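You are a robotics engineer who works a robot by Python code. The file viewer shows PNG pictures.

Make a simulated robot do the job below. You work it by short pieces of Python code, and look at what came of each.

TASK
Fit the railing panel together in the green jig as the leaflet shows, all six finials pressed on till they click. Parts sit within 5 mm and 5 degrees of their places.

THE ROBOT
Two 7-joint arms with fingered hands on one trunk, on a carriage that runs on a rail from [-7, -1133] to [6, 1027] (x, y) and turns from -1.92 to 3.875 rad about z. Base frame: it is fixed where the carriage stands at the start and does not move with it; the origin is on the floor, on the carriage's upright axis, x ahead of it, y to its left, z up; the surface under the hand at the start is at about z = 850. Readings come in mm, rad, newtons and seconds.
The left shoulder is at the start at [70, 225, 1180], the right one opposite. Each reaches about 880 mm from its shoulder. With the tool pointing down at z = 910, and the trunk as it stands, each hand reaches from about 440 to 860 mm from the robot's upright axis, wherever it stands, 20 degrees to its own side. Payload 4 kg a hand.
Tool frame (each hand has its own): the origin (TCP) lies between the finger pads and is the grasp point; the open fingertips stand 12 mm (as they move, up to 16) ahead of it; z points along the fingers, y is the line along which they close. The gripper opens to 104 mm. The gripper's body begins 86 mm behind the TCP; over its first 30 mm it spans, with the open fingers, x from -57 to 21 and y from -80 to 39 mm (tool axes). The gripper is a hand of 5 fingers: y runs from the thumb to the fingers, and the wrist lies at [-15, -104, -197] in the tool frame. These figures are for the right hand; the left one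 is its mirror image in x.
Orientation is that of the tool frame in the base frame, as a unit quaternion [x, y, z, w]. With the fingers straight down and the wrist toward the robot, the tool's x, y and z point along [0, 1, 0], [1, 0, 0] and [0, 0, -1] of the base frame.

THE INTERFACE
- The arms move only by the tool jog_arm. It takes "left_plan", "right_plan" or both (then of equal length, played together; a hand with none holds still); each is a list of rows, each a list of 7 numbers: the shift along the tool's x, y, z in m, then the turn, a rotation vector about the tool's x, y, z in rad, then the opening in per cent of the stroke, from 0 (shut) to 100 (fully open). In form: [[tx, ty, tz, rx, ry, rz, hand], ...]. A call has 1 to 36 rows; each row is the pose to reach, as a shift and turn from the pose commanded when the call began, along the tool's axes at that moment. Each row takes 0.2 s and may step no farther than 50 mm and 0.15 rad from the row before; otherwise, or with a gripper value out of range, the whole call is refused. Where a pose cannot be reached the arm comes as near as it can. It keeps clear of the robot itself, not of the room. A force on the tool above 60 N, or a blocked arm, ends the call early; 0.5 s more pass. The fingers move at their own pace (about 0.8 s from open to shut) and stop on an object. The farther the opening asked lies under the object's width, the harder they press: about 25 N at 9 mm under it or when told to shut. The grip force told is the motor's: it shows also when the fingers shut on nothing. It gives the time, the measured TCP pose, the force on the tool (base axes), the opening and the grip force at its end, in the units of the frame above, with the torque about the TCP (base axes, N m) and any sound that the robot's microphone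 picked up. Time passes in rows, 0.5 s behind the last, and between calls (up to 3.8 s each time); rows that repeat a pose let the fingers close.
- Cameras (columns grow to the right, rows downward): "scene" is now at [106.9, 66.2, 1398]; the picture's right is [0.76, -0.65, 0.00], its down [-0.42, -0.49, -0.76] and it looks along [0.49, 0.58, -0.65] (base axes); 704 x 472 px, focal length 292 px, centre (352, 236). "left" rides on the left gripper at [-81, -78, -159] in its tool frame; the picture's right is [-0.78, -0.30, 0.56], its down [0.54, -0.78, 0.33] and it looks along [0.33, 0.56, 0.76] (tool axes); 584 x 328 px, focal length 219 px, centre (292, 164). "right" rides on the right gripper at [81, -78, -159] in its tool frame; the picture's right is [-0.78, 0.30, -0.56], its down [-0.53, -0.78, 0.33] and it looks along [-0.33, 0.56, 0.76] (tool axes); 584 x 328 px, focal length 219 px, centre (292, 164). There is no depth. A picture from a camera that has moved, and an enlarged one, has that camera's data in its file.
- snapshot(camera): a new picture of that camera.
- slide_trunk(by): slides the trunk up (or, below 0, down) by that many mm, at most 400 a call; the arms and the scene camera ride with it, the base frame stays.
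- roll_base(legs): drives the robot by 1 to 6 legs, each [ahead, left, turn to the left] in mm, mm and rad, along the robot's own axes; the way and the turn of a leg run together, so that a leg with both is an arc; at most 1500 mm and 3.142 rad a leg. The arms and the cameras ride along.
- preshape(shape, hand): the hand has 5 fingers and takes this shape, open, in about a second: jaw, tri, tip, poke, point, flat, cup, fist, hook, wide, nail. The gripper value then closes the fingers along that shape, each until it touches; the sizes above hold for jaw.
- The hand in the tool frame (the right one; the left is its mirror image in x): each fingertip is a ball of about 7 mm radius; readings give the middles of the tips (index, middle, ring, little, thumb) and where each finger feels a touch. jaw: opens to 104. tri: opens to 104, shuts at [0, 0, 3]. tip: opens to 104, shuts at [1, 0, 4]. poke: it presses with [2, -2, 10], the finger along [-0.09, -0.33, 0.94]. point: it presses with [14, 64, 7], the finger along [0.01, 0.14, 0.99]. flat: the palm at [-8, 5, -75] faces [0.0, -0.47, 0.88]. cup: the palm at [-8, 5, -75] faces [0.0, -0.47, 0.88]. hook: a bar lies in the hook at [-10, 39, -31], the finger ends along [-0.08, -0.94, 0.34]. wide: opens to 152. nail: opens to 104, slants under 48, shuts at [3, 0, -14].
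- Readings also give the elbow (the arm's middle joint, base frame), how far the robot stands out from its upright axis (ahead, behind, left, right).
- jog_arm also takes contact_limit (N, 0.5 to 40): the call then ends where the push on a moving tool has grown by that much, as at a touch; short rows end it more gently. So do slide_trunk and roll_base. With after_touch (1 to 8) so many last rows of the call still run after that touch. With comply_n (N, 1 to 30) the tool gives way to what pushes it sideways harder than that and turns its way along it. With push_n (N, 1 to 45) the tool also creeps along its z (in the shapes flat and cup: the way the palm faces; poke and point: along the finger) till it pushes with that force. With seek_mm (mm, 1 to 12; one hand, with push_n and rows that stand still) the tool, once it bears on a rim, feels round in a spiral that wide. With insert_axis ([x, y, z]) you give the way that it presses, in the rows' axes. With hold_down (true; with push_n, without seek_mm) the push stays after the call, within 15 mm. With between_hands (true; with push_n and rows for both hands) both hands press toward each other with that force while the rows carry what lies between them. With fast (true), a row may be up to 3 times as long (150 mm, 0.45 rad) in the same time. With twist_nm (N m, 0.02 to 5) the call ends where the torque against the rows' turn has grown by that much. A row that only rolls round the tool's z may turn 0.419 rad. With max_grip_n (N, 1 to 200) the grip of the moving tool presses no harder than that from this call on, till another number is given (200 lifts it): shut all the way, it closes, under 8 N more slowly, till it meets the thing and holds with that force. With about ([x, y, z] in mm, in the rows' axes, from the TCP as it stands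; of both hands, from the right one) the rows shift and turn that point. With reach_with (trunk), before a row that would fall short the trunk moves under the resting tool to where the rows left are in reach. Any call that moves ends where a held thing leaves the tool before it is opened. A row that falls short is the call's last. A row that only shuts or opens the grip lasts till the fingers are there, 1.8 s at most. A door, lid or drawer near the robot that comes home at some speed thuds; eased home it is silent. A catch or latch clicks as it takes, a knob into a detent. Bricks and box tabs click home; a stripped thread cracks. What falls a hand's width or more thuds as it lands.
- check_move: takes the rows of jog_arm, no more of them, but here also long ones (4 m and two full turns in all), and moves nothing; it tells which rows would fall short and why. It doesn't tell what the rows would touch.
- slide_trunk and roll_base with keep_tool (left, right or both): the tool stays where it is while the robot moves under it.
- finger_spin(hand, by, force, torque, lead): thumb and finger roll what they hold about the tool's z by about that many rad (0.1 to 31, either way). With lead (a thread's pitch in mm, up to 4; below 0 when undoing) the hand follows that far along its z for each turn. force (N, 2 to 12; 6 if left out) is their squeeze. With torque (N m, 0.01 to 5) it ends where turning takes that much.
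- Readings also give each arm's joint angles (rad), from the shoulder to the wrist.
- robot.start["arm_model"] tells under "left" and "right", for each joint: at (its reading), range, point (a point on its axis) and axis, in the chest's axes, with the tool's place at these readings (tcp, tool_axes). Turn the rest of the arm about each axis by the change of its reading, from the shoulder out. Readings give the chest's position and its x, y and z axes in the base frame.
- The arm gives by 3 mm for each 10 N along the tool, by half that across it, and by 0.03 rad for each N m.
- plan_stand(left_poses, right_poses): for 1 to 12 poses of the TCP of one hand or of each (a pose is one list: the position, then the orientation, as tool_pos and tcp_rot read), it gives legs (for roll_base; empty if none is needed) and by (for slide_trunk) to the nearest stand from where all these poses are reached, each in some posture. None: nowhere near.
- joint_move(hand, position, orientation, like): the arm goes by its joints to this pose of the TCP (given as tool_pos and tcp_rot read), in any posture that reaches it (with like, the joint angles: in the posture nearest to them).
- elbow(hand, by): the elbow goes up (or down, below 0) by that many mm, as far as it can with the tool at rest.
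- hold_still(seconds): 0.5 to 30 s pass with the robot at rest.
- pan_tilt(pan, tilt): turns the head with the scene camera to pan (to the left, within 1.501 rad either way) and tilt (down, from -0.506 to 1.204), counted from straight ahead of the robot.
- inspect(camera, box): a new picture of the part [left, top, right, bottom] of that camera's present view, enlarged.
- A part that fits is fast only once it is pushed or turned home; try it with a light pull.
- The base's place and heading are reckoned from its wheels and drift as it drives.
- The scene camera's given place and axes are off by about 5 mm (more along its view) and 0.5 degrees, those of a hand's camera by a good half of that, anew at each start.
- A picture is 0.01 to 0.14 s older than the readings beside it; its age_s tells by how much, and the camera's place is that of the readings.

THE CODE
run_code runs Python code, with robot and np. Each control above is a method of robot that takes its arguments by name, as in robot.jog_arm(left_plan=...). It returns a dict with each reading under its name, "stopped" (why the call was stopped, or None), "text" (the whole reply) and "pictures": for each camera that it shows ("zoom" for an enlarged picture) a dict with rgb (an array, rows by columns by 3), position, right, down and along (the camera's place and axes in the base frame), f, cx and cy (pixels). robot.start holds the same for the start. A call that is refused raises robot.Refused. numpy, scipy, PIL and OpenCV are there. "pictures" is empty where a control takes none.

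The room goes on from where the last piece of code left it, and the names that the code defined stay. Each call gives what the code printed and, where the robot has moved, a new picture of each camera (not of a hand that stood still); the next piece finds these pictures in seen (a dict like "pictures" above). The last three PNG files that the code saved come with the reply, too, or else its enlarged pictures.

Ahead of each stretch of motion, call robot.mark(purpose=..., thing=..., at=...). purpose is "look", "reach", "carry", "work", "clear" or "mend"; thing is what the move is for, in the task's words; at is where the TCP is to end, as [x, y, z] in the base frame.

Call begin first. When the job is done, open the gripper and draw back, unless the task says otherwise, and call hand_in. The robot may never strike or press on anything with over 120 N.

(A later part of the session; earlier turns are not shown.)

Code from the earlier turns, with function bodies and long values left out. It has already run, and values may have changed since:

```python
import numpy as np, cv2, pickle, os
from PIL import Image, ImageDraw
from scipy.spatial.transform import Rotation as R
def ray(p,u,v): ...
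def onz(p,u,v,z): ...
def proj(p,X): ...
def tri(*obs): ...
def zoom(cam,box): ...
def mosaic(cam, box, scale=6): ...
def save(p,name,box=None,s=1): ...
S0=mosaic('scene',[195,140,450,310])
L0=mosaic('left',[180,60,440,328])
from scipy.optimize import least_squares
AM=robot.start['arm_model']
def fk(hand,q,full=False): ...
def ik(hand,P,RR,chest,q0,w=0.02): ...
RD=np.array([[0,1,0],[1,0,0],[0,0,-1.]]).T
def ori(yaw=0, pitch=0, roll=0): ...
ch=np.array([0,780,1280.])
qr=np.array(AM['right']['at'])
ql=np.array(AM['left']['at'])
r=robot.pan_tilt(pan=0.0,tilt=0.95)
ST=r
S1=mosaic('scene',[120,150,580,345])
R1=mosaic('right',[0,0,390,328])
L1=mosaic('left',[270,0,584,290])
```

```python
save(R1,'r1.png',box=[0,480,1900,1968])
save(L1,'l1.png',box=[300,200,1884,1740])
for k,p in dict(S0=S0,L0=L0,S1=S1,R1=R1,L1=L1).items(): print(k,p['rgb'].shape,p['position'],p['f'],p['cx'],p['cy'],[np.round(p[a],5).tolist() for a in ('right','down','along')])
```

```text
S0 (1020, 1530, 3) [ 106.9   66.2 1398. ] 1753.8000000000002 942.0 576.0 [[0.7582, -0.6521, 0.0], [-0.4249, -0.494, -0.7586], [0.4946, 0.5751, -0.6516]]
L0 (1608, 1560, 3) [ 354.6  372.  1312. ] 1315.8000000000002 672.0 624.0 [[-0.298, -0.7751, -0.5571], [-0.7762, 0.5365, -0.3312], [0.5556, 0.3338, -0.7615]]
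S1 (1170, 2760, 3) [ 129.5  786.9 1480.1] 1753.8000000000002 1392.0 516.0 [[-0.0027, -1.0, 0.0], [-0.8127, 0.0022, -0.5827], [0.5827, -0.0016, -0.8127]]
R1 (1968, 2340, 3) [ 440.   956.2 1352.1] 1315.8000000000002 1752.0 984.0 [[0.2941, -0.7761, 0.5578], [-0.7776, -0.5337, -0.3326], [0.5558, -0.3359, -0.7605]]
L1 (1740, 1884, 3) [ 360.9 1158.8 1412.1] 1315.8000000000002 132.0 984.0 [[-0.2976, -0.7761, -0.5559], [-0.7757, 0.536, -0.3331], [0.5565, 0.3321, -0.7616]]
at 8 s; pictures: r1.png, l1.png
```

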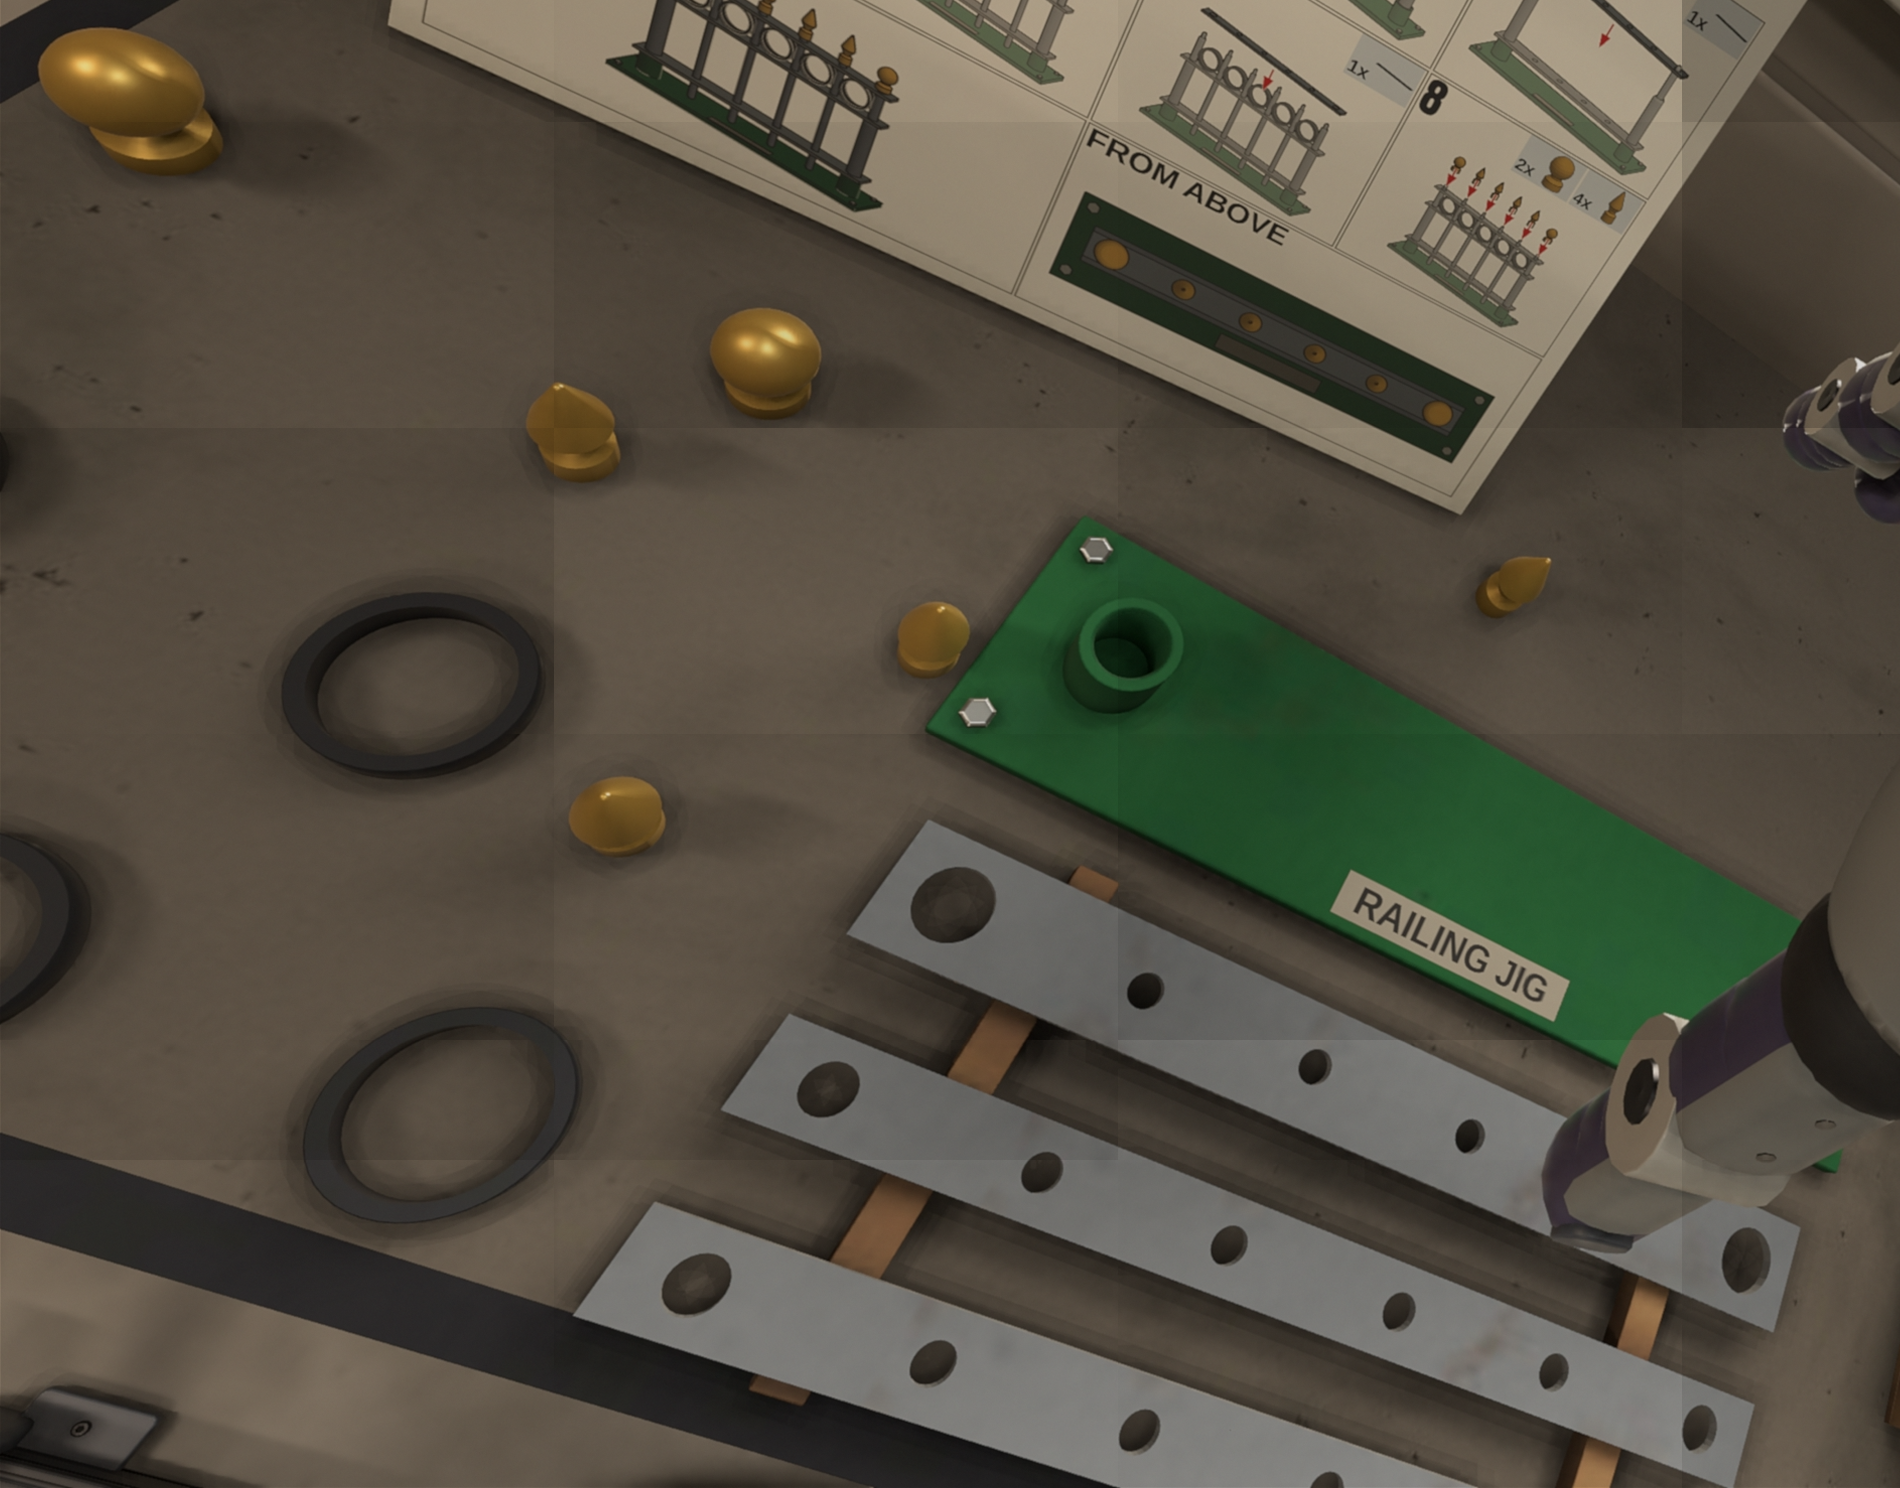

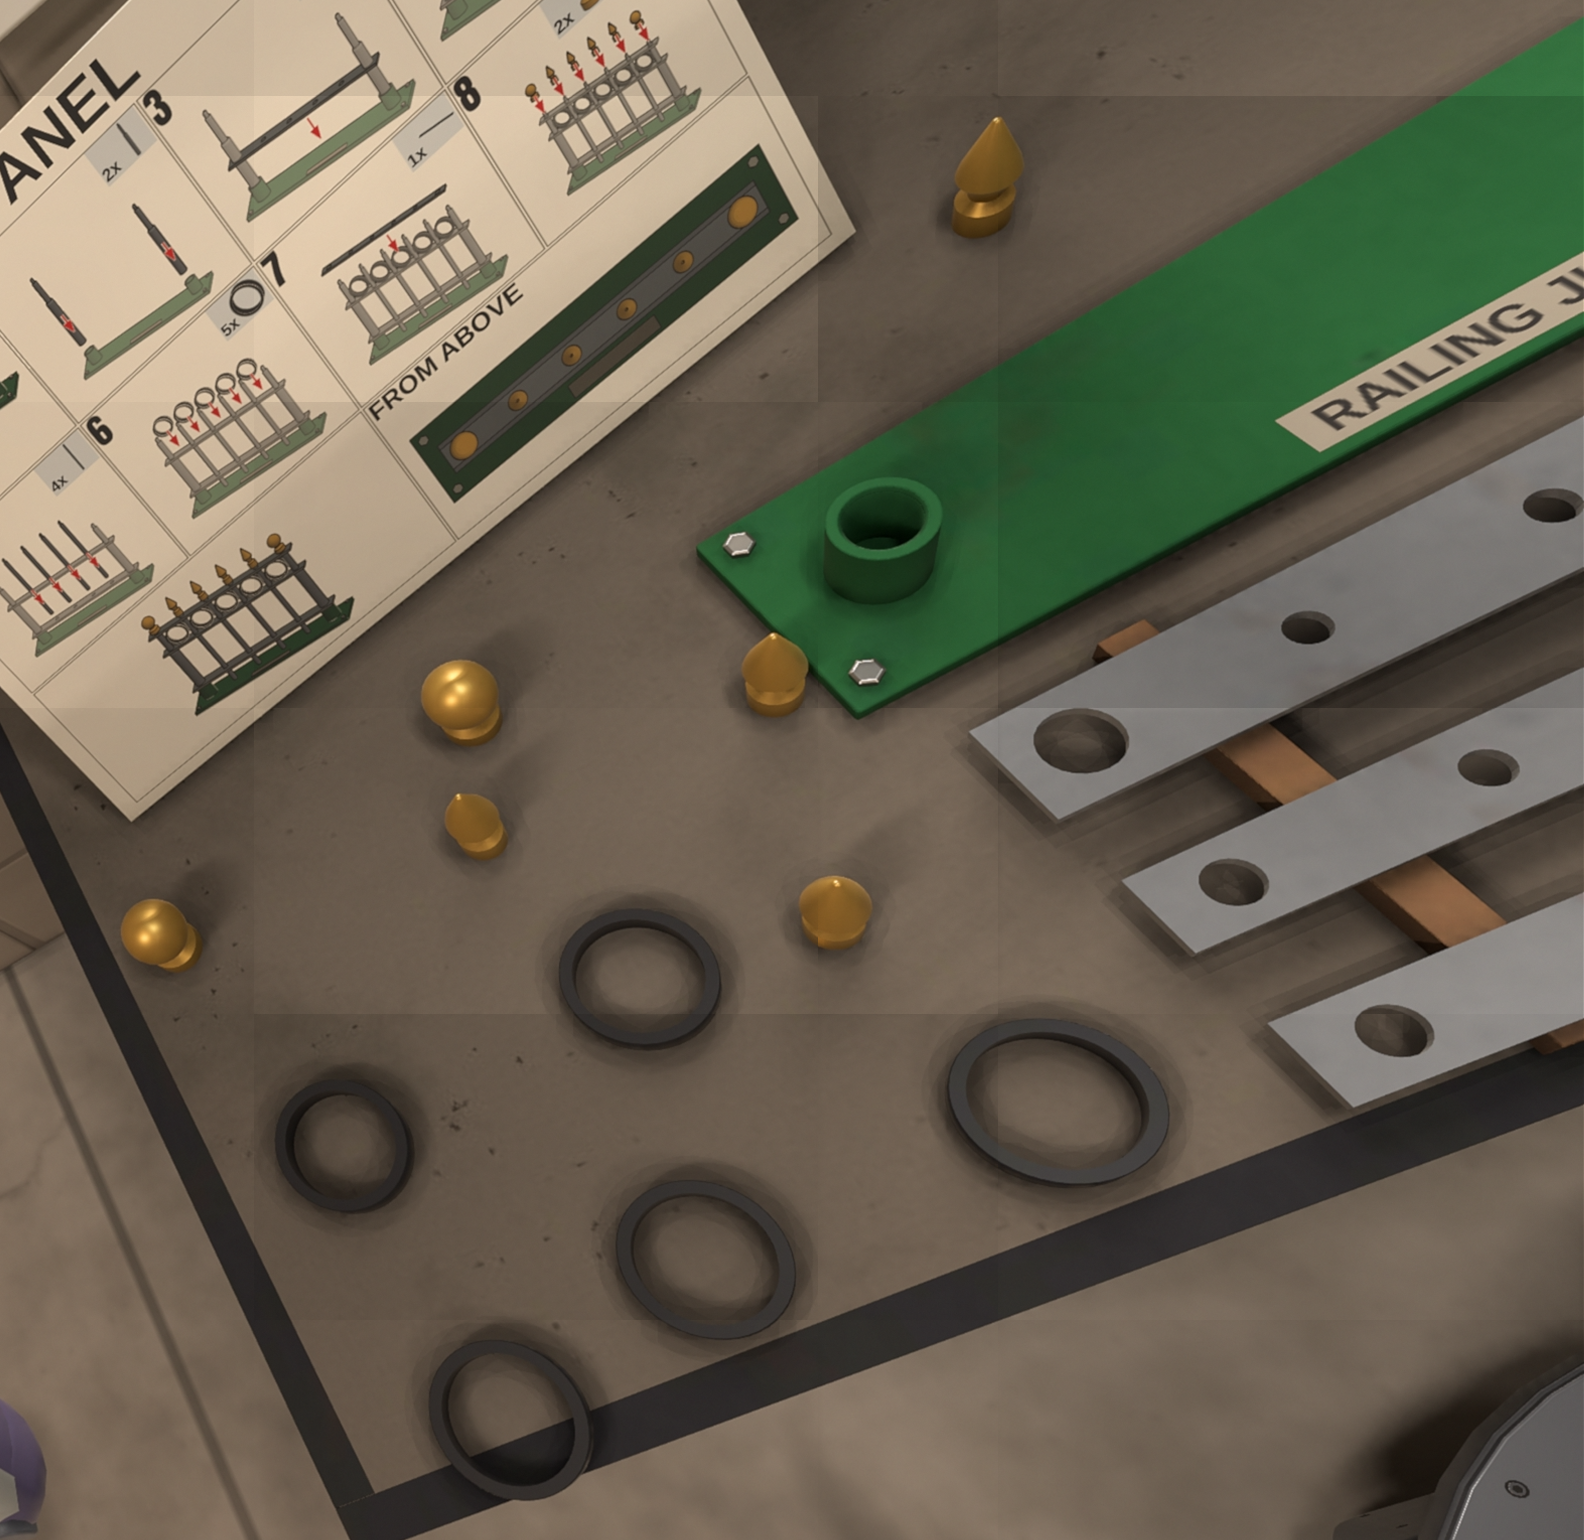

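```python
PIC={'S0':(S0,'scene',0),'L0':(L0,'left',0),'S1':(S1,'scene',1),'R1':(R1,'right',1),'L1':(L1,'left',1)}
OBS={}
def addobs(pic,d,off=(0,0)):
    for k,v in d.items():
        if isinstance(v,list):
            for i,w in enumerate(v):
                if w is not None: OBS[(pic,k+str(i))]=(w[0]+off[0],w[1]+off[1])
        else: OBS[(pic,k)]=(v[0]+off[0],v[1]+off[1])
addobs('S1',dict(A=[(1018,728),(1184,728),(1344,728),(1506,728),(1667,727),(1832,727)],B=[(999,862),(1173,862),(1342,862),(1511,862),(1681,861),(1855,861)],C=[(980,996),(1163,996),(1340,996),(1517,996),(1694,995),(1877,995)],
 bFL=(993,484),bNL=(970,617),bFR=(1852,482),bNR=(1877,615),sL=(1036,503),sR=(1813,501),P1=(2412,375),P2=(2645,375),b1=(2349,211),b2=(2567,211),b3=(2294,85),b4=(2499,85),f1=(610,522),f2=(893,533),f3=(757,716),f4=(1319,294),k1=(330,509),k2=(715,465),lfL=(427,425),lfR=(1257,331)))
addobs('S0',dict(A=[(495,333),(555,383),(619,435),(688,492),(763,553),(847,623)],B=[(402,370),(461,423),(522,479),(589,540),(663,605),(745,680)],C=[(313,406),(370,461),(429,521),(494,585),(566,656),(646,735)],
 bNL=(557,289),bNR=(981,610),bFR=(1087,549),sL=(627,237),P1=(1043,332),P2=(1193,423),b1=(1177,259),b2=(1326,340),b3=(1290,205),b4=(1441,278),f1=(457,131),f2=(544,202),f3=(385,225),f4=(897,238),k1=(400,87),k2=(549,158),lfL=(497,97)))
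addobs('L0',dict(A=[(256,1350),(355,1300),None,None,None,(825,1057)],B=[(272,1493),(377,1445),(487,1393),(607,1339),None,(883,1212)],C=[None,(399,1591),(516,1543),(644,1492),(784,1435),(942,1371)],
 bNL=(216,1246),bFR=(781,750),bNR=(839,894),sR=(713,836),P1=(833,757),P2=(1109,589),b1=(735,534),b2=(974,369),b3=(664,371),b4=(875,210),f3=(66,1461)))
addobs('R1',dict(A=[(953,904),(1145,991),(1315,1066),(1470,1136),None,(1746,1260)],B=[(828,1089),(1042,1171),(1229,1244),(1399,1311),(1553,1371),(1699,1427)],C=[(696,1283),(933,1362),(1139,1430)],
 bFL=(1096,549),bNL=(977,712),sL=(1131,644),f1=(557,385),f2=(941,607),f3=(605,795),f4=(1549,559),k1=(121,82),k2=(765,353),lfL=(388,25),lfR=(1461,513)),(0,480))
addobs('L1',dict(A=[(1081,741),(1308,627),(1552,505)],B=[(1234,881),(1488,767)],C=[(1394,1030)],bFL=(739,544),bNL=(867,671),sL=(883,519),f1=(459,796),f2=(773,635),f3=(835,882),f4=(997,119),k1=(154,932),k2=(460,695),lfL=(132,820),lfR=(856,232)),(300,200))
def camR(p):
    M=np.array([p['right'],p['down'],p['along']],float).T
    U,_,Vt=np.linalg.svd(M);return U@Vt
def adj(p,mount,noise=None,drift=None):
    M=camR(p);o=np.array(p['position'],float)+M@mount[:3];M=M@R.from_rotvec(mount[3:]).as_matrix()
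    if noise is not None:
        o=o+noise[:3];M=R.from_rotvec(noise[3:]).as_matrix()@M
    if drift is not None:
        D=R.from_rotvec([0,0,drift[2]]).as_matrix();o=D@o+np.r_[drift[:2],0];M=D@M
    q=dict(p);q['position']=o;q['right'],q['down'],q['along']=M.T;return q
CAMS=['scene','left','right']
def bundle(extra=None,verbose=True):
    global PT,MOUNT,ADJ
    names=sorted({n for _,n in OBS if sum(1 for _,m in OBS if m==n)>=2});pics=list(PIC)
    X0=np.array([tri(*[(PIC[pc][0],*uv) for (pc,m),uv in OBS.items() if m==n])[0] for n in names])
    idx={pc:([names.index(m) for (c,m) in OBS if c==pc and m in names],np.array([uv for (c,m),uv in OBS.items() if c==pc and m in names],float)) for pc in pics}
    def un(x):
        mo={c:x[6*i:6*i+6]*np.r_[1,1,1,1e-3,1e-3,1e-3] for i,c in enumerate(CAMS)};dr=x[18:21]*np.r_[1,1,1e-3]
        no={pc:x[21+6*i:27+6*i]*np.r_[1,1,1,1e-3,1e-3,1e-3] for i,pc in enumerate(pics)}
        return mo,dr,no,x[21+6*len(pics):].reshape(-1,3)
    def f(x):
        mo,dr,no,X=un(x);e=[]
        for pc in pics:
            p,c,s=PIC[pc];q=adj(p,mo[c],no[pc],dr if s==0 else None)
            e.append(((proj(q,X[idx[pc][0]])-idx[pc][1])/1.0).ravel())
            e.append(no[pc]/np.r_[.6,.6,.6,.0015,.0015,.0015])
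        e.append(mo['scene']/np.r_[3,3,5,.006,.006,.006])
        for c in('left','right'): e.append(mo[c]/np.r_[2,2,3,.0035,.0035,.0035])
        e.append(dr/np.r_[5,8,.006])
        zr=np.array([X[i,2] for i,n in enumerate(names) if n[0] in 'ABC']);e.append((zr-zr.mean())/0.3)
        zb=np.array([X[names.index(n),2] for n in('bFL','bNL','bFR','bNR')]);e.append((zb-zb.mean())/0.3)
        if extra: e.append(extra(mo,dict(zip(names,X))))
        return np.concatenate(e)
    s=least_squares(f,np.r_[np.zeros(21+6*len(pics)),X0.ravel()],loss='soft_l1',f_scale=2)
    mo,dr,no,X=un(s.x);PT=dict(zip(names,X));MOUNT=mo
    ADJ={pc:adj(PIC[pc][0],mo[PIC[pc][1]],no[pc],dr if PIC[pc][2]==0 else None) for pc in pics}
    if verbose:
        for c in CAMS: print(c,mo[c][:3],mo[c][3:]*1e3)
        print('drift',dr[:2],dr[2]*1e3)
        for pc in pics:
            e=proj(ADJ[pc],X[idx[pc][0]])-idx[pc][1];print(pc,'rms',np.sqrt((e**2).mean()).round(2),'max',np.abs(e).max().round(1),no[pc][:3],no[pc][3:]*1e3)
        C=np.linalg.inv(s.jac.T@s.jac);print('sd of a point',np.sqrt(np.diag(C))[-3:])
bundle()
for n,x in PT.items(): print(n,x)
```

```text
scene [0.18 3.32 5.42] [ 2.81 -1.75  4.44]
left [ 1.01 -2.27 -4.54] [ 0.55  1.58 -0.  ]
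right [-1.29 -1.82  0.24] [ 0.56 -8.17  1.58]
drift [ 2.64 -4.68] 0.44905348295910114
S0 rms 0.41 max 1.4 [-0.01  0.18 -0.29] [ 0.25  0.46 -0.03]
L0 rms 0.46 max 1.5 [ 0.04 -0.2   0.37] [-0.77  0.12  0.48]
S1 rms 0.39 max 1.3 [-0.11 -0.13  0.18] [-0.25 -0.28 -0.  ]
R1 rms 0.38 max 0.8 [ 0.09  0.16 -0.02] [1.   0.35 0.17]
L1 rms 0.38 max 1.0 [-0.01 -0.01 -0.24] [ 0.5  -0.05 -0.64]
sd of a point [2.55 2.55 3.68]
A0 [504.14 950.61 798.45]
A1 [503.66 878.14 798.46]
A2 [503.49 807.92 798.46]
A3 [502.85 737.29 798.45]
A4 [502.71 667.14 798.5 ]
A5 [502.18 594.88 798.49]
B0 [440.8  950.87 798.54]
B1 [440.55 878.54 798.45]
B2 [440.23 808.25 798.41]
B3 [439.61 737.81 798.42]
B4 [439.38 667.49 798.46]
B5 [439.03 595.16 798.41]
C0 [383.63 951.28 798.47]
C1 [383.21 878.87 798.48]
C2 [382.84 808.63 798.41]
C3 [382.28 738.32 798.47]
C4 [382.17 667.93 798.36]
C5 [381.77 595.54 798.41]
P1 [ 496.73  456.75 1039.9 ]
P2 [ 496.57  381.35 1039.46]
b1 [ 567.24  455.73 1043.7 ]
b2 [ 566.43  380.65 1043.58]
b3 [ 632.25  455.11 1044.07]
b4 [ 631.89  379.86 1043.8 ]
bFL [643.24 980.94 791.22]
bFR [640.82 562.99 791.32]
bNL [566.67 981.36 791.19]
bNR [564.56 563.6  791.33]
f1 [ 588.17 1136.18  838.33]
f2 [ 581.53 1008.5   838.1 ]
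f3 [ 488.89 1049.65  838.1 ]
f4 [723.42 821.45 838.49]
k1 [ 616.6 1285.3  810.2]
k2 [ 640.68 1109.33  810.66]
lfL [ 688.37 1273.72  783.9 ]
lfR [748.84 856.57 783.9 ]
sL [604.7  949.85 827.78]
sR [602.32 594.48 828.57]
at 8 s; pictures: none, as the robot has not moved
```

```python
from scipy.ndimage import map_coordinates, gaussian_filter1d, gaussian_filter
def samp(p,X,ch=None):
    uv=proj(p,X);img=p['rgb'].astype(np.float32)
    g=img.mean(2) if ch is None else img@np.array(ch,np.float32)
    return map_coordinates(g,[uv[...,1]-0.5,uv[...,0]-0.5],order=1,mode='nearest')
def rect(p,c,eu,ev,w,h,res=0.2):
    u=(np.arange(int(w/res))+0.5)*res-w/2;v=(np.arange(int(h/res))+0.5)*res-h/2
    X=np.array(c,float)+u[None,:,None]*np.array(eu,float)+v[:,None,None]*np.array(ev,float)
    uv=proj(p,X).astype(np.float32)-0.5
    return cv2.remap(p['rgb'],uv[...,0],uv[...,1],cv2.INTER_CUBIC)
def grid(img,res,step=10,gain=1.0):
    im=Image.fromarray(np.clip(img.astype(float)*gain,0,255).astype(np.uint8));d=ImageDraw.Draw(im,'RGBA');W,H=im.size
    for k in range(-40,41):
        x=W/2+k*step/res;y=H/2+k*step/res;col=(255,255,0,150) if k==0 else (0,255,255,70)
        d.line([(x,0),(x,H)],fill=col);d.line([(0,y),(W,y)],fill=col)
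    return np.array(im)
def top(p,c,w=80,h=80,res=0.2,gain=1.0): return grid(rect(p,c,[0,-1,0],[-1,0,0],w,h,res),res,gain=gain)
def side(p,c,w=80,h=80,res=0.2,gain=1.0,step=10):
    d=np.array(c,float)-p['position'];d[2]=0;d/=np.linalg.norm(d)
    return grid(rect(p,c,[d[1],-d[0],0],[0,0,-1],w,h,res),res,step=step,gain=gain)
def circ(p,c,r,sign,band=2.0,ch=None,ang=None):
    th=np.linspace(0,2*np.pi,72,endpoint=False) if ang is None else np.radians(ang);c=np.array(c,float)
    for it in range(2):
        rs=r+np.arange(-band,band,0.05);D=np.stack([np.cos(th),np.sin(th),0*th],-1)
        g=samp(p,c+rs[None,:,None]*D[:,None,:],ch);g=gaussian_filter1d(g,4,axis=1,order=1)*sign
        P=(c+rs[g.argmax(1)][:,None]*D)[:,:2]
        s=least_squares(lambda x:np.linalg.norm(P-x[:2],axis=1)-x[2],[c[0],c[1],r],loss='cauchy',f_scale=0.2)
        c[:2]=s.x[:2];r=s.x[2];band=min(band,1.2)
    return c,round(2*r,2),round(float(np.median(np.abs(s.fun))),2)
for n,r0 in dict(A0=14,A1=7,A2=7,B0=10,B1=7.5,C0=10,C1=7.5).items(): print(n,circ(ADJ['R1'],PT[n],r0,1),circ(ADJ['S1'],PT[n],r0,1))
print('sL in',circ(ADJ['R1'],PT['sL'],13,1),circ(ADJ['S1'],PT['sL'],13,1),circ(ADJ['L1'],PT['sL'],13,1))
print('sR in',circ(ADJ['L0'],PT['sR'],13,1),circ(ADJ['S1'],PT['sR'],13,1))
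a=[side(ADJ['S0'],[*PT['P2'][:2],920],60,300,0.25),side(ADJ['S0'],[*PT['b4'][:2],920],60,300,0.25),side(ADJ['S0'],[*PT['P1'][:2],920],60,300,0.25),side(ADJ['S1'],[*PT['b3'][:2],920],60,300,0.25)]
save(np.hstack(a),'a.png')
a=[side(ADJ['S0'],[*PT[n][:2],810],60,80,0.125) for n in ('f4','k2','sL')]
save(np.hstack(a),'b.png')
save(top(ADJ['S1'],[480,1130,792],360,300,0.25,1.6),'c.png')
```

```text
A0 (array([504.01, 950.26, 798.45]), np.float64(25.54), 0.04) (array([503.97, 950.39, 798.45]), np.float64(25.59), 0.05)
A1 (array([503.6 , 877.85, 798.46]), np.float64(12.56), 0.04) (array([503.52, 878.04, 798.46]), np.float64(12.63), 0.04)
A2 (array([503.17, 807.44, 798.46]), np.float64(12.59), 0.01) (array([503.14, 807.76, 798.46]), np.float64(12.64), 0.05)
B0 (array([440.72, 950.65, 798.54]), np.float64(16.52), 0.02) (array([440.58, 950.69, 798.54]), np.float64(16.57), 0.05)
B1 (array([440.28, 878.22, 798.45]), np.float64(12.61), 0.04) (array([440.2 , 878.4 , 798.45]), np.float64(12.68), 0.05)
C0 (array([383.67, 950.95, 798.47]), np.float64(16.2), 0.1) (array([383.34, 951.02, 798.47]), np.float64(16.6), 0.04)
C1 (array([382.96, 878.54, 798.48]), np.float64(12.61), 0.05) (array([382.91, 878.71, 798.48]), np.float64(12.68), 0.01)
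sL in (array([605.32, 949.51, 827.78]), np.float64(27.31), 0.11) (array([605.07, 950.1 , 827.78]), np.float64(28.09), 0.1) (array([605.24, 949.92, 827.78]), np.float64(27.63), 0.12)
sR in (array([602.81, 594.49, 828.57]), np.float64(27.66), 0.13) (array([602.48, 594.22, 828.57]), np.float64(27.96), 0.12)
at 8 s; pictures: a.png, b.png, c.png
```

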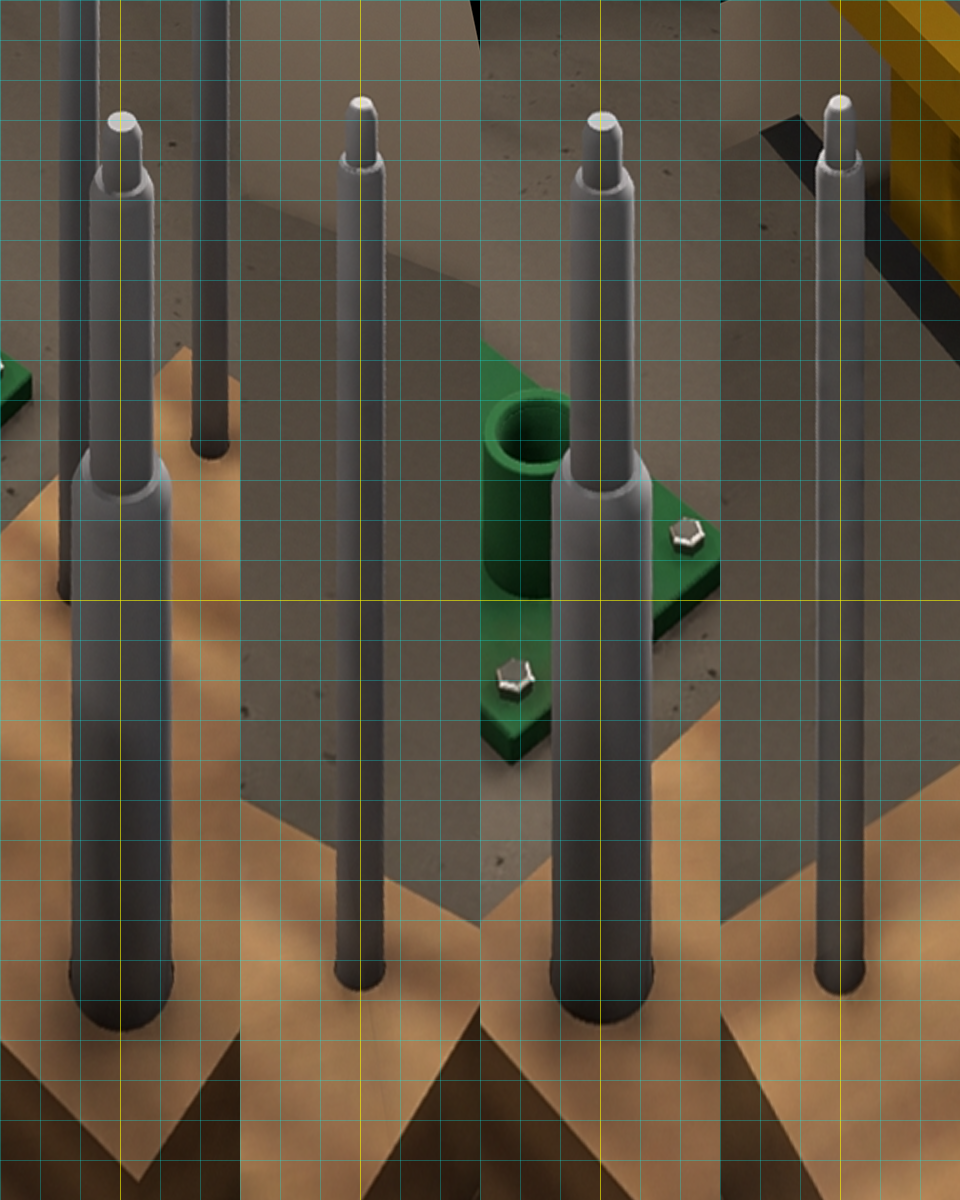

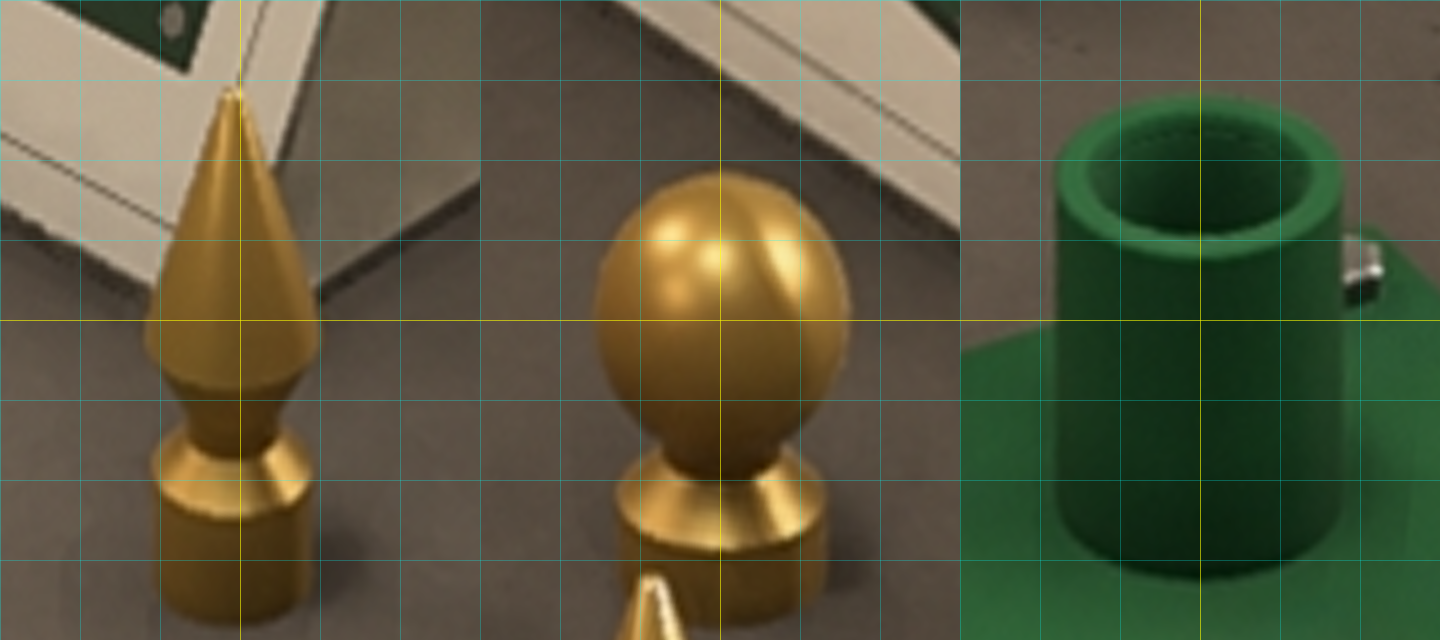

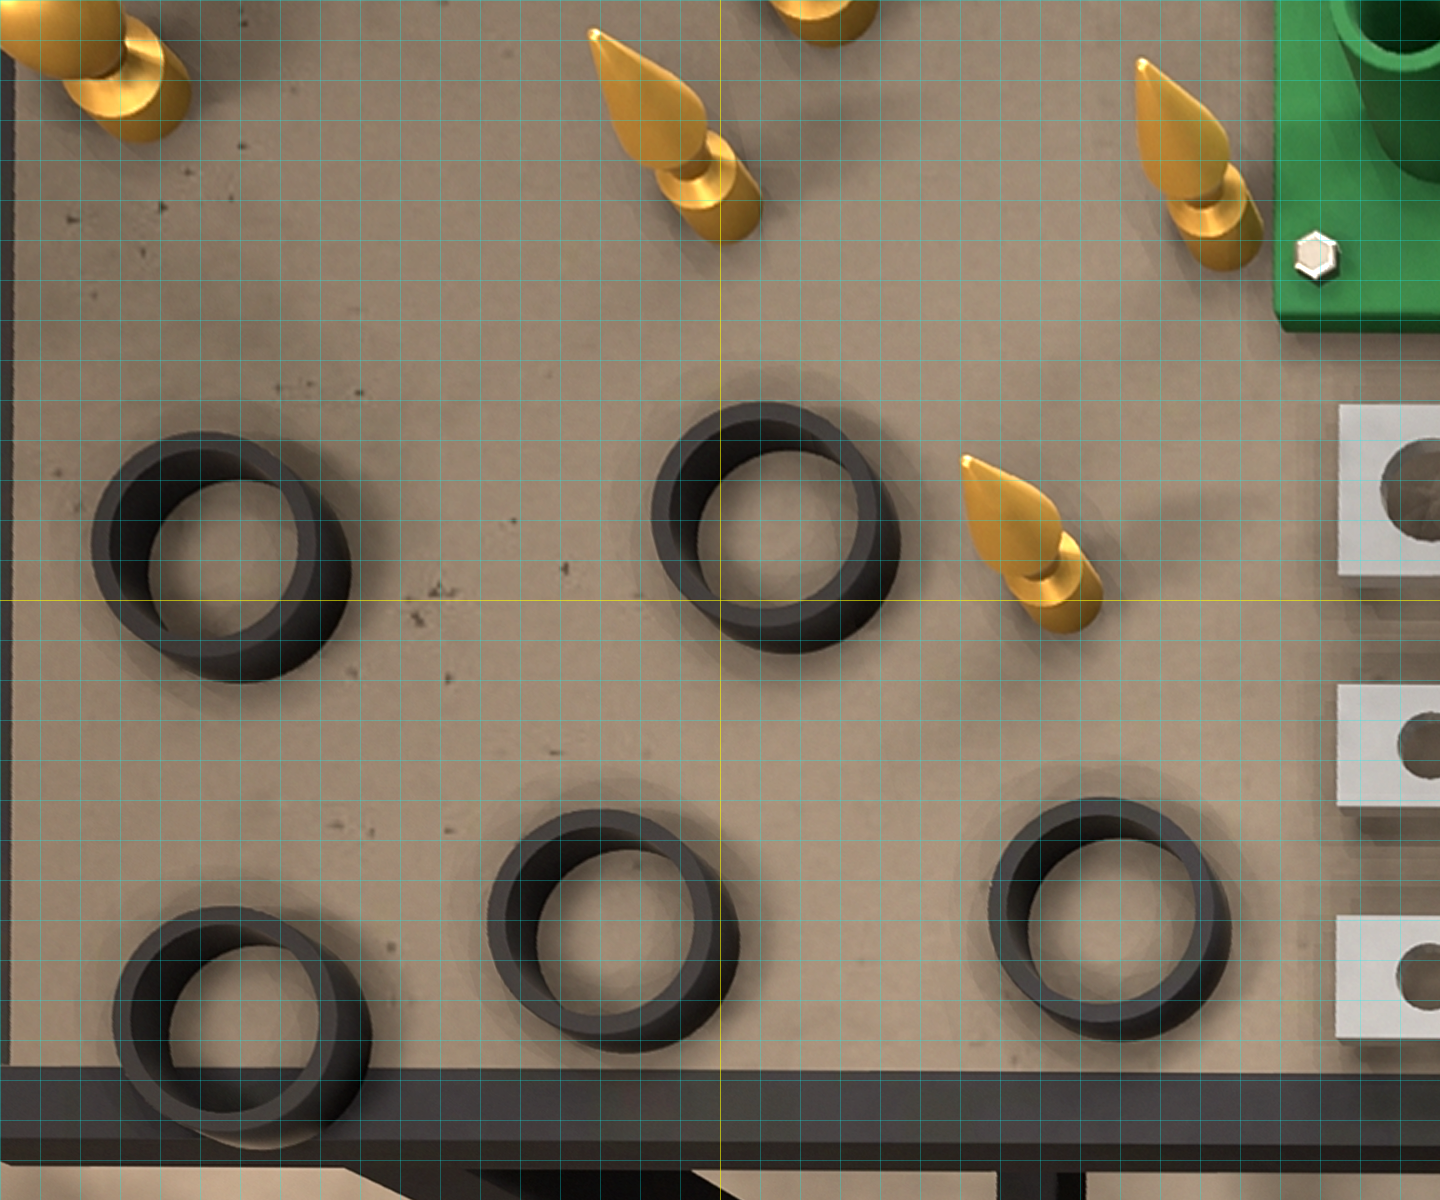

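```python
from scipy.spatial.transform import Slerp
def meas(r,h): return np.array(r[h+'_tool_pos'],float),R.from_quat(r[h+'_tcp_rot']).as_matrix()
CMD={h:[meas(ST,h)[0],ori(-0.12),100.0] for h in('left','right')}
LOG=[]
def path(h,wps,vmax=42,acc=14,wmax=0.125,blend=40,vend=0):
    # wps: (pos, rot or None, grip or None[, vmax on the way there[, blend at it]]); gives poses, one per row
    P=[CMD[h][0]];RR=[CMD[h][1]];G=[CMD[h][2]];V=[];B=[0]
    for w in wps:
        P.append(np.array(w[0],float));RR.append(RR[-1] if len(w)<2 or w[1] is None else w[1]);G.append(G[-1] if len(w)<3 or w[2] is None else w[2])
        V.append(vmax if len(w)<4 or w[3] is None else w[3]);B.append(blend if len(w)<5 else w[4])
    rv=[R.from_matrix(r@RR[0].T).as_rotvec() for r in RR];k=vmax/wmax
    Y=np.array([np.r_[p,v*k] for p,v in zip(P,rv)]);n=len(Y);Ls=np.linalg.norm(np.diff(Y,axis=0),axis=1)+1e-9
    b=[0]+[min(B[i],Ls[i-1]*0.5,Ls[i]*0.5) for i in range(1,n-1)]+[0]
    Yg=np.c_[Y,G];pts=[];vs=[]
    for i in range(n-1):
        d=(Yg[i+1]-Yg[i])/Ls[i];a0=Yg[i]+d*b[i];a1=Yg[i+1]-d*b[i+1]
        for t in np.linspace(0,1,max(2,int(Ls[i]*2))): pts.append(a0+(a1-a0)*t);vs.append(V[i])
        if i<n-2:
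            d2=(Yg[i+2]-Yg[i+1])/Ls[i+1];a2=Yg[i+1]+d2*b[i+1]
            ang=np.arccos(np.clip(d[:6]@d2[:6],-1,1));vc=np.sqrt(acc*max(b[i+1],2)*1.6/max(ang,1e-3))
            for t in np.linspace(0,1,40): pts.append((1-t)**2*a1+2*t*(1-t)*Yg[i+1]+t*t*a2);vs.append(min(vc,V[i] if t<.5 else V[i+1]))
    pts=np.array(pts);dd=np.diff(pts,axis=0);ds=np.maximum(np.linalg.norm(dd[:,:3],axis=1),np.linalg.norm(dd[:,3:6],axis=1))+1e-9;v=np.array(vs,float);v[0]=2;v[-1]=max(vend,2)
    for i in range(1,len(v)): v[i]=min(v[i],np.sqrt(v[i-1]**2+2*acc*ds[i-1]))
    for i in range(len(v)-2,-1,-1): v[i]=min(v[i],np.sqrt(v[i+1]**2+2*acc*ds[i]))
    t=np.r_[0,np.cumsum(ds/((v[1:]+v[:-1])/2))];N=max(1,int(np.ceil(t[-1])));tt=np.arange(1,N+1)/N*t[-1]
    Q=np.stack([np.interp(tt,t,pts[:,j]) for j in range(7)],1)
    return [(q[:3],R.from_rotvec(q[3:6]/k).as_matrix()@RR[0],float(np.clip(q[6],0,100))) for q in Q]
def rows(h,poses):
    p0,R0,_=CMD[h]
    return [[*(R0.T@(p-p0)/1000).tolist(),*R.from_matrix(R0.T@r).as_rotvec().tolist(),g] for p,r,g in poses]
def brief(r,h):
    p,M=meas(r,h)
    print(h,'t',r['time_s'],'pos',p,'err',p-CMD[h][0],'rot err mrad',R.from_matrix(M@CMD[h][1].T).as_rotvec()*1e3,'F',r[h+'_contact_force'],'T',r[h+'_wrist_torque'],'w',r[h+'_grip_width'],'grip',r[h+'_grasp_force'],'stop',r['stopped'])
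    ex={k:v for k,v in r.items() if k not in robot.start and (k.startswith(h) or not k.startswith(('left','right')))}
    if ex: print('   ',ex)
def play(right=None,left=None,**kw):
    global ST
    pl={h:list(p) for h,p in (('right',right),('left',left)) if p};n=max(len(p) for p in pl.values())
    for h in pl: pl[h]+=[pl[h][-1]]*(n-len(pl[h]))
    for i in range(0,n,36):
        r=robot.jog_arm(**{h+'_plan':rows(h,p[i:i+36]) for h,p in pl.items()},**kw);ST=r
        for h,p in pl.items():
            CMD[h]=list(p[i:i+36][-1])
            LOG.append((h,CMD[h][0].copy(),CMD[h][1].copy(),*meas(r,h),r['stopped']))
        if r['stopped']: break
    for h in pl: brief(r,h)
    return r
def still(h,g=None,n=1): return [(CMD[h][0],CMD[h][1],CMD[h][2] if g is None else g)]*n
def snap(cam,pts,margin=15):
    base=robot.snapshot(camera=cam)['pictures'][cam];uv=proj(adj(base,MOUNT[cam]),np.array(pts,float));H,W=base['rgb'].shape[:2]
    box=[int(max(0,uv[:,0].min()-margin)),int(max(0,uv[:,1].min()-margin)),int(min(W,uv[:,0].max()+margin)),int(min(H,uv[:,1].max()+margin))]
    return mosaic(cam,box)
tgt=np.array([PT['P1'][0],PT['P1'][1]+2.5,1072])
robot.mark(purpose='reach',thing='first post',at=[tgt[0],tgt[1],1003])
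ps=path('right',[([tgt[0],tgt[1]+30,1125],ori(),45),(tgt,None,40)])
print(len(ps));r=play(right=ps);print(r['text'])
```

```text
15
right t 11.6 pos [ 494.7  461.5 1073. ] err [-2.03  2.25  1.  ] rot err mrad [ 0.    0.   -2.83] F [0.1, -0.2, -0.9] T [0.02, -0.01, 0.02] w 41.2 grip 0.1 stop None
    {"right joints allow a turn about the tool's z of": [2.094, -3.665]}
time_s: 11.6
left_tool_pos: [437.6, 1238.2, 1253.1]
left_tcp_rot: [0.708, 0.706, 0.0, 0.0]
left_contact_force: [0.8, -0.5, -0.2]
left_wrist_torque: [0.03, -0.03, 0.01]
left_grip_width: 103.7
left_grasp_force: 0.1
left_shape: jaw
left_fingertips: [[-5.6, 58.2, 2.6], [11.6, 58.9, 3.9], [28.3, 60.6, -0.6], [43.8, 56.5, -19.4], [0.3, -59.0, 1.5]]
left_joint angles: [0.106, 1.461, 0.541, 2.0, 1.485, -1.609, 0.37]
left_elbow: [94.5, 1351.5, 1260.3]
right_tool_pos: [494.7, 461.5, 1073.0]
right_tcp_rot: [0.708, 0.706, 0.0, 0.0]
right_contact_force: [0.1, -0.2, -0.9]
right_wrist_torque: [0.02, -0.01, 0.02]
right_grip_width: 41.2
right_grasp_force: 0.1
right_shape: jaw
right_fingertips: [[5.6, 28.0, 3.5], [-10.7, 27.6, 3.7], [-27.5, 29.0, 1.0], [-41.6, 30.9, -11.7], [-0.1, -29.3, 3.2]]
right_joint angles: [1.368, 1.391, -1.398, 2.19, 1.033, -1.136, 0.908]
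right_elbow: [152.4, 232.6, 1272.8]
right joints allow a turn about the tool's z of: [2.094, -3.665]
trunk travel left (down, up): [-777.0, 163.0]
robot x, y, heading: [3.5, 789.5, -0.005]
stands out: [555.0, 228.0, 630.0, 2141.0]
chest position: [5.2, 787.1, 1283.2]
chest axes: [[1.0, -0.0014, 0.0], [0.0014, 1.0, 0.0], [0.0, 0.0, 1.0]]
head pan, tilt: [-0.002, 0.949]
at 12 s; pictures: scene, right
```

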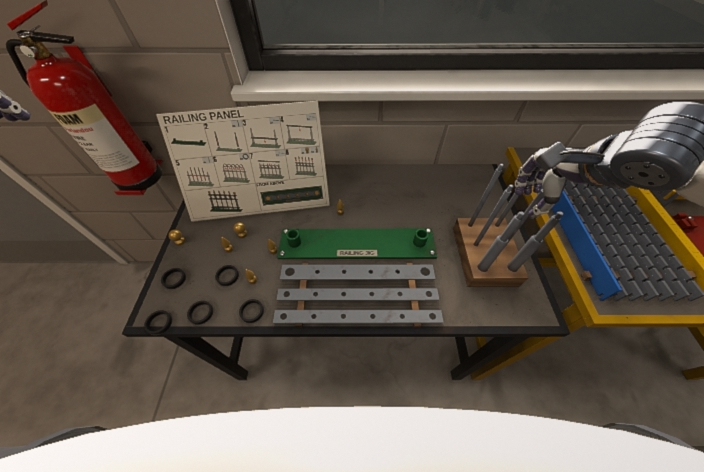

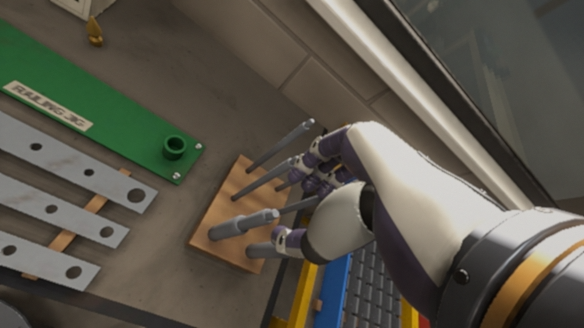

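```python
R2=mosaic('right',[0,0,400,310])
S2=mosaic('scene',[400,130,620,300])
save(R2,'r2.png',box=[0,0,2400,1860],s=0.75);save(S2,'s2.png')
print(R2['position'],[np.round(R2[a],4).tolist() for a in ('right','down','along')])
```

```text
[ 418.2  541.  1232.1] [[0.2951, -0.777, 0.5561], [-0.7777, -0.5334, -0.3326], [0.555, -0.3343, -0.7617]]
at 12 s; pictures: r2.png, s2.png
```

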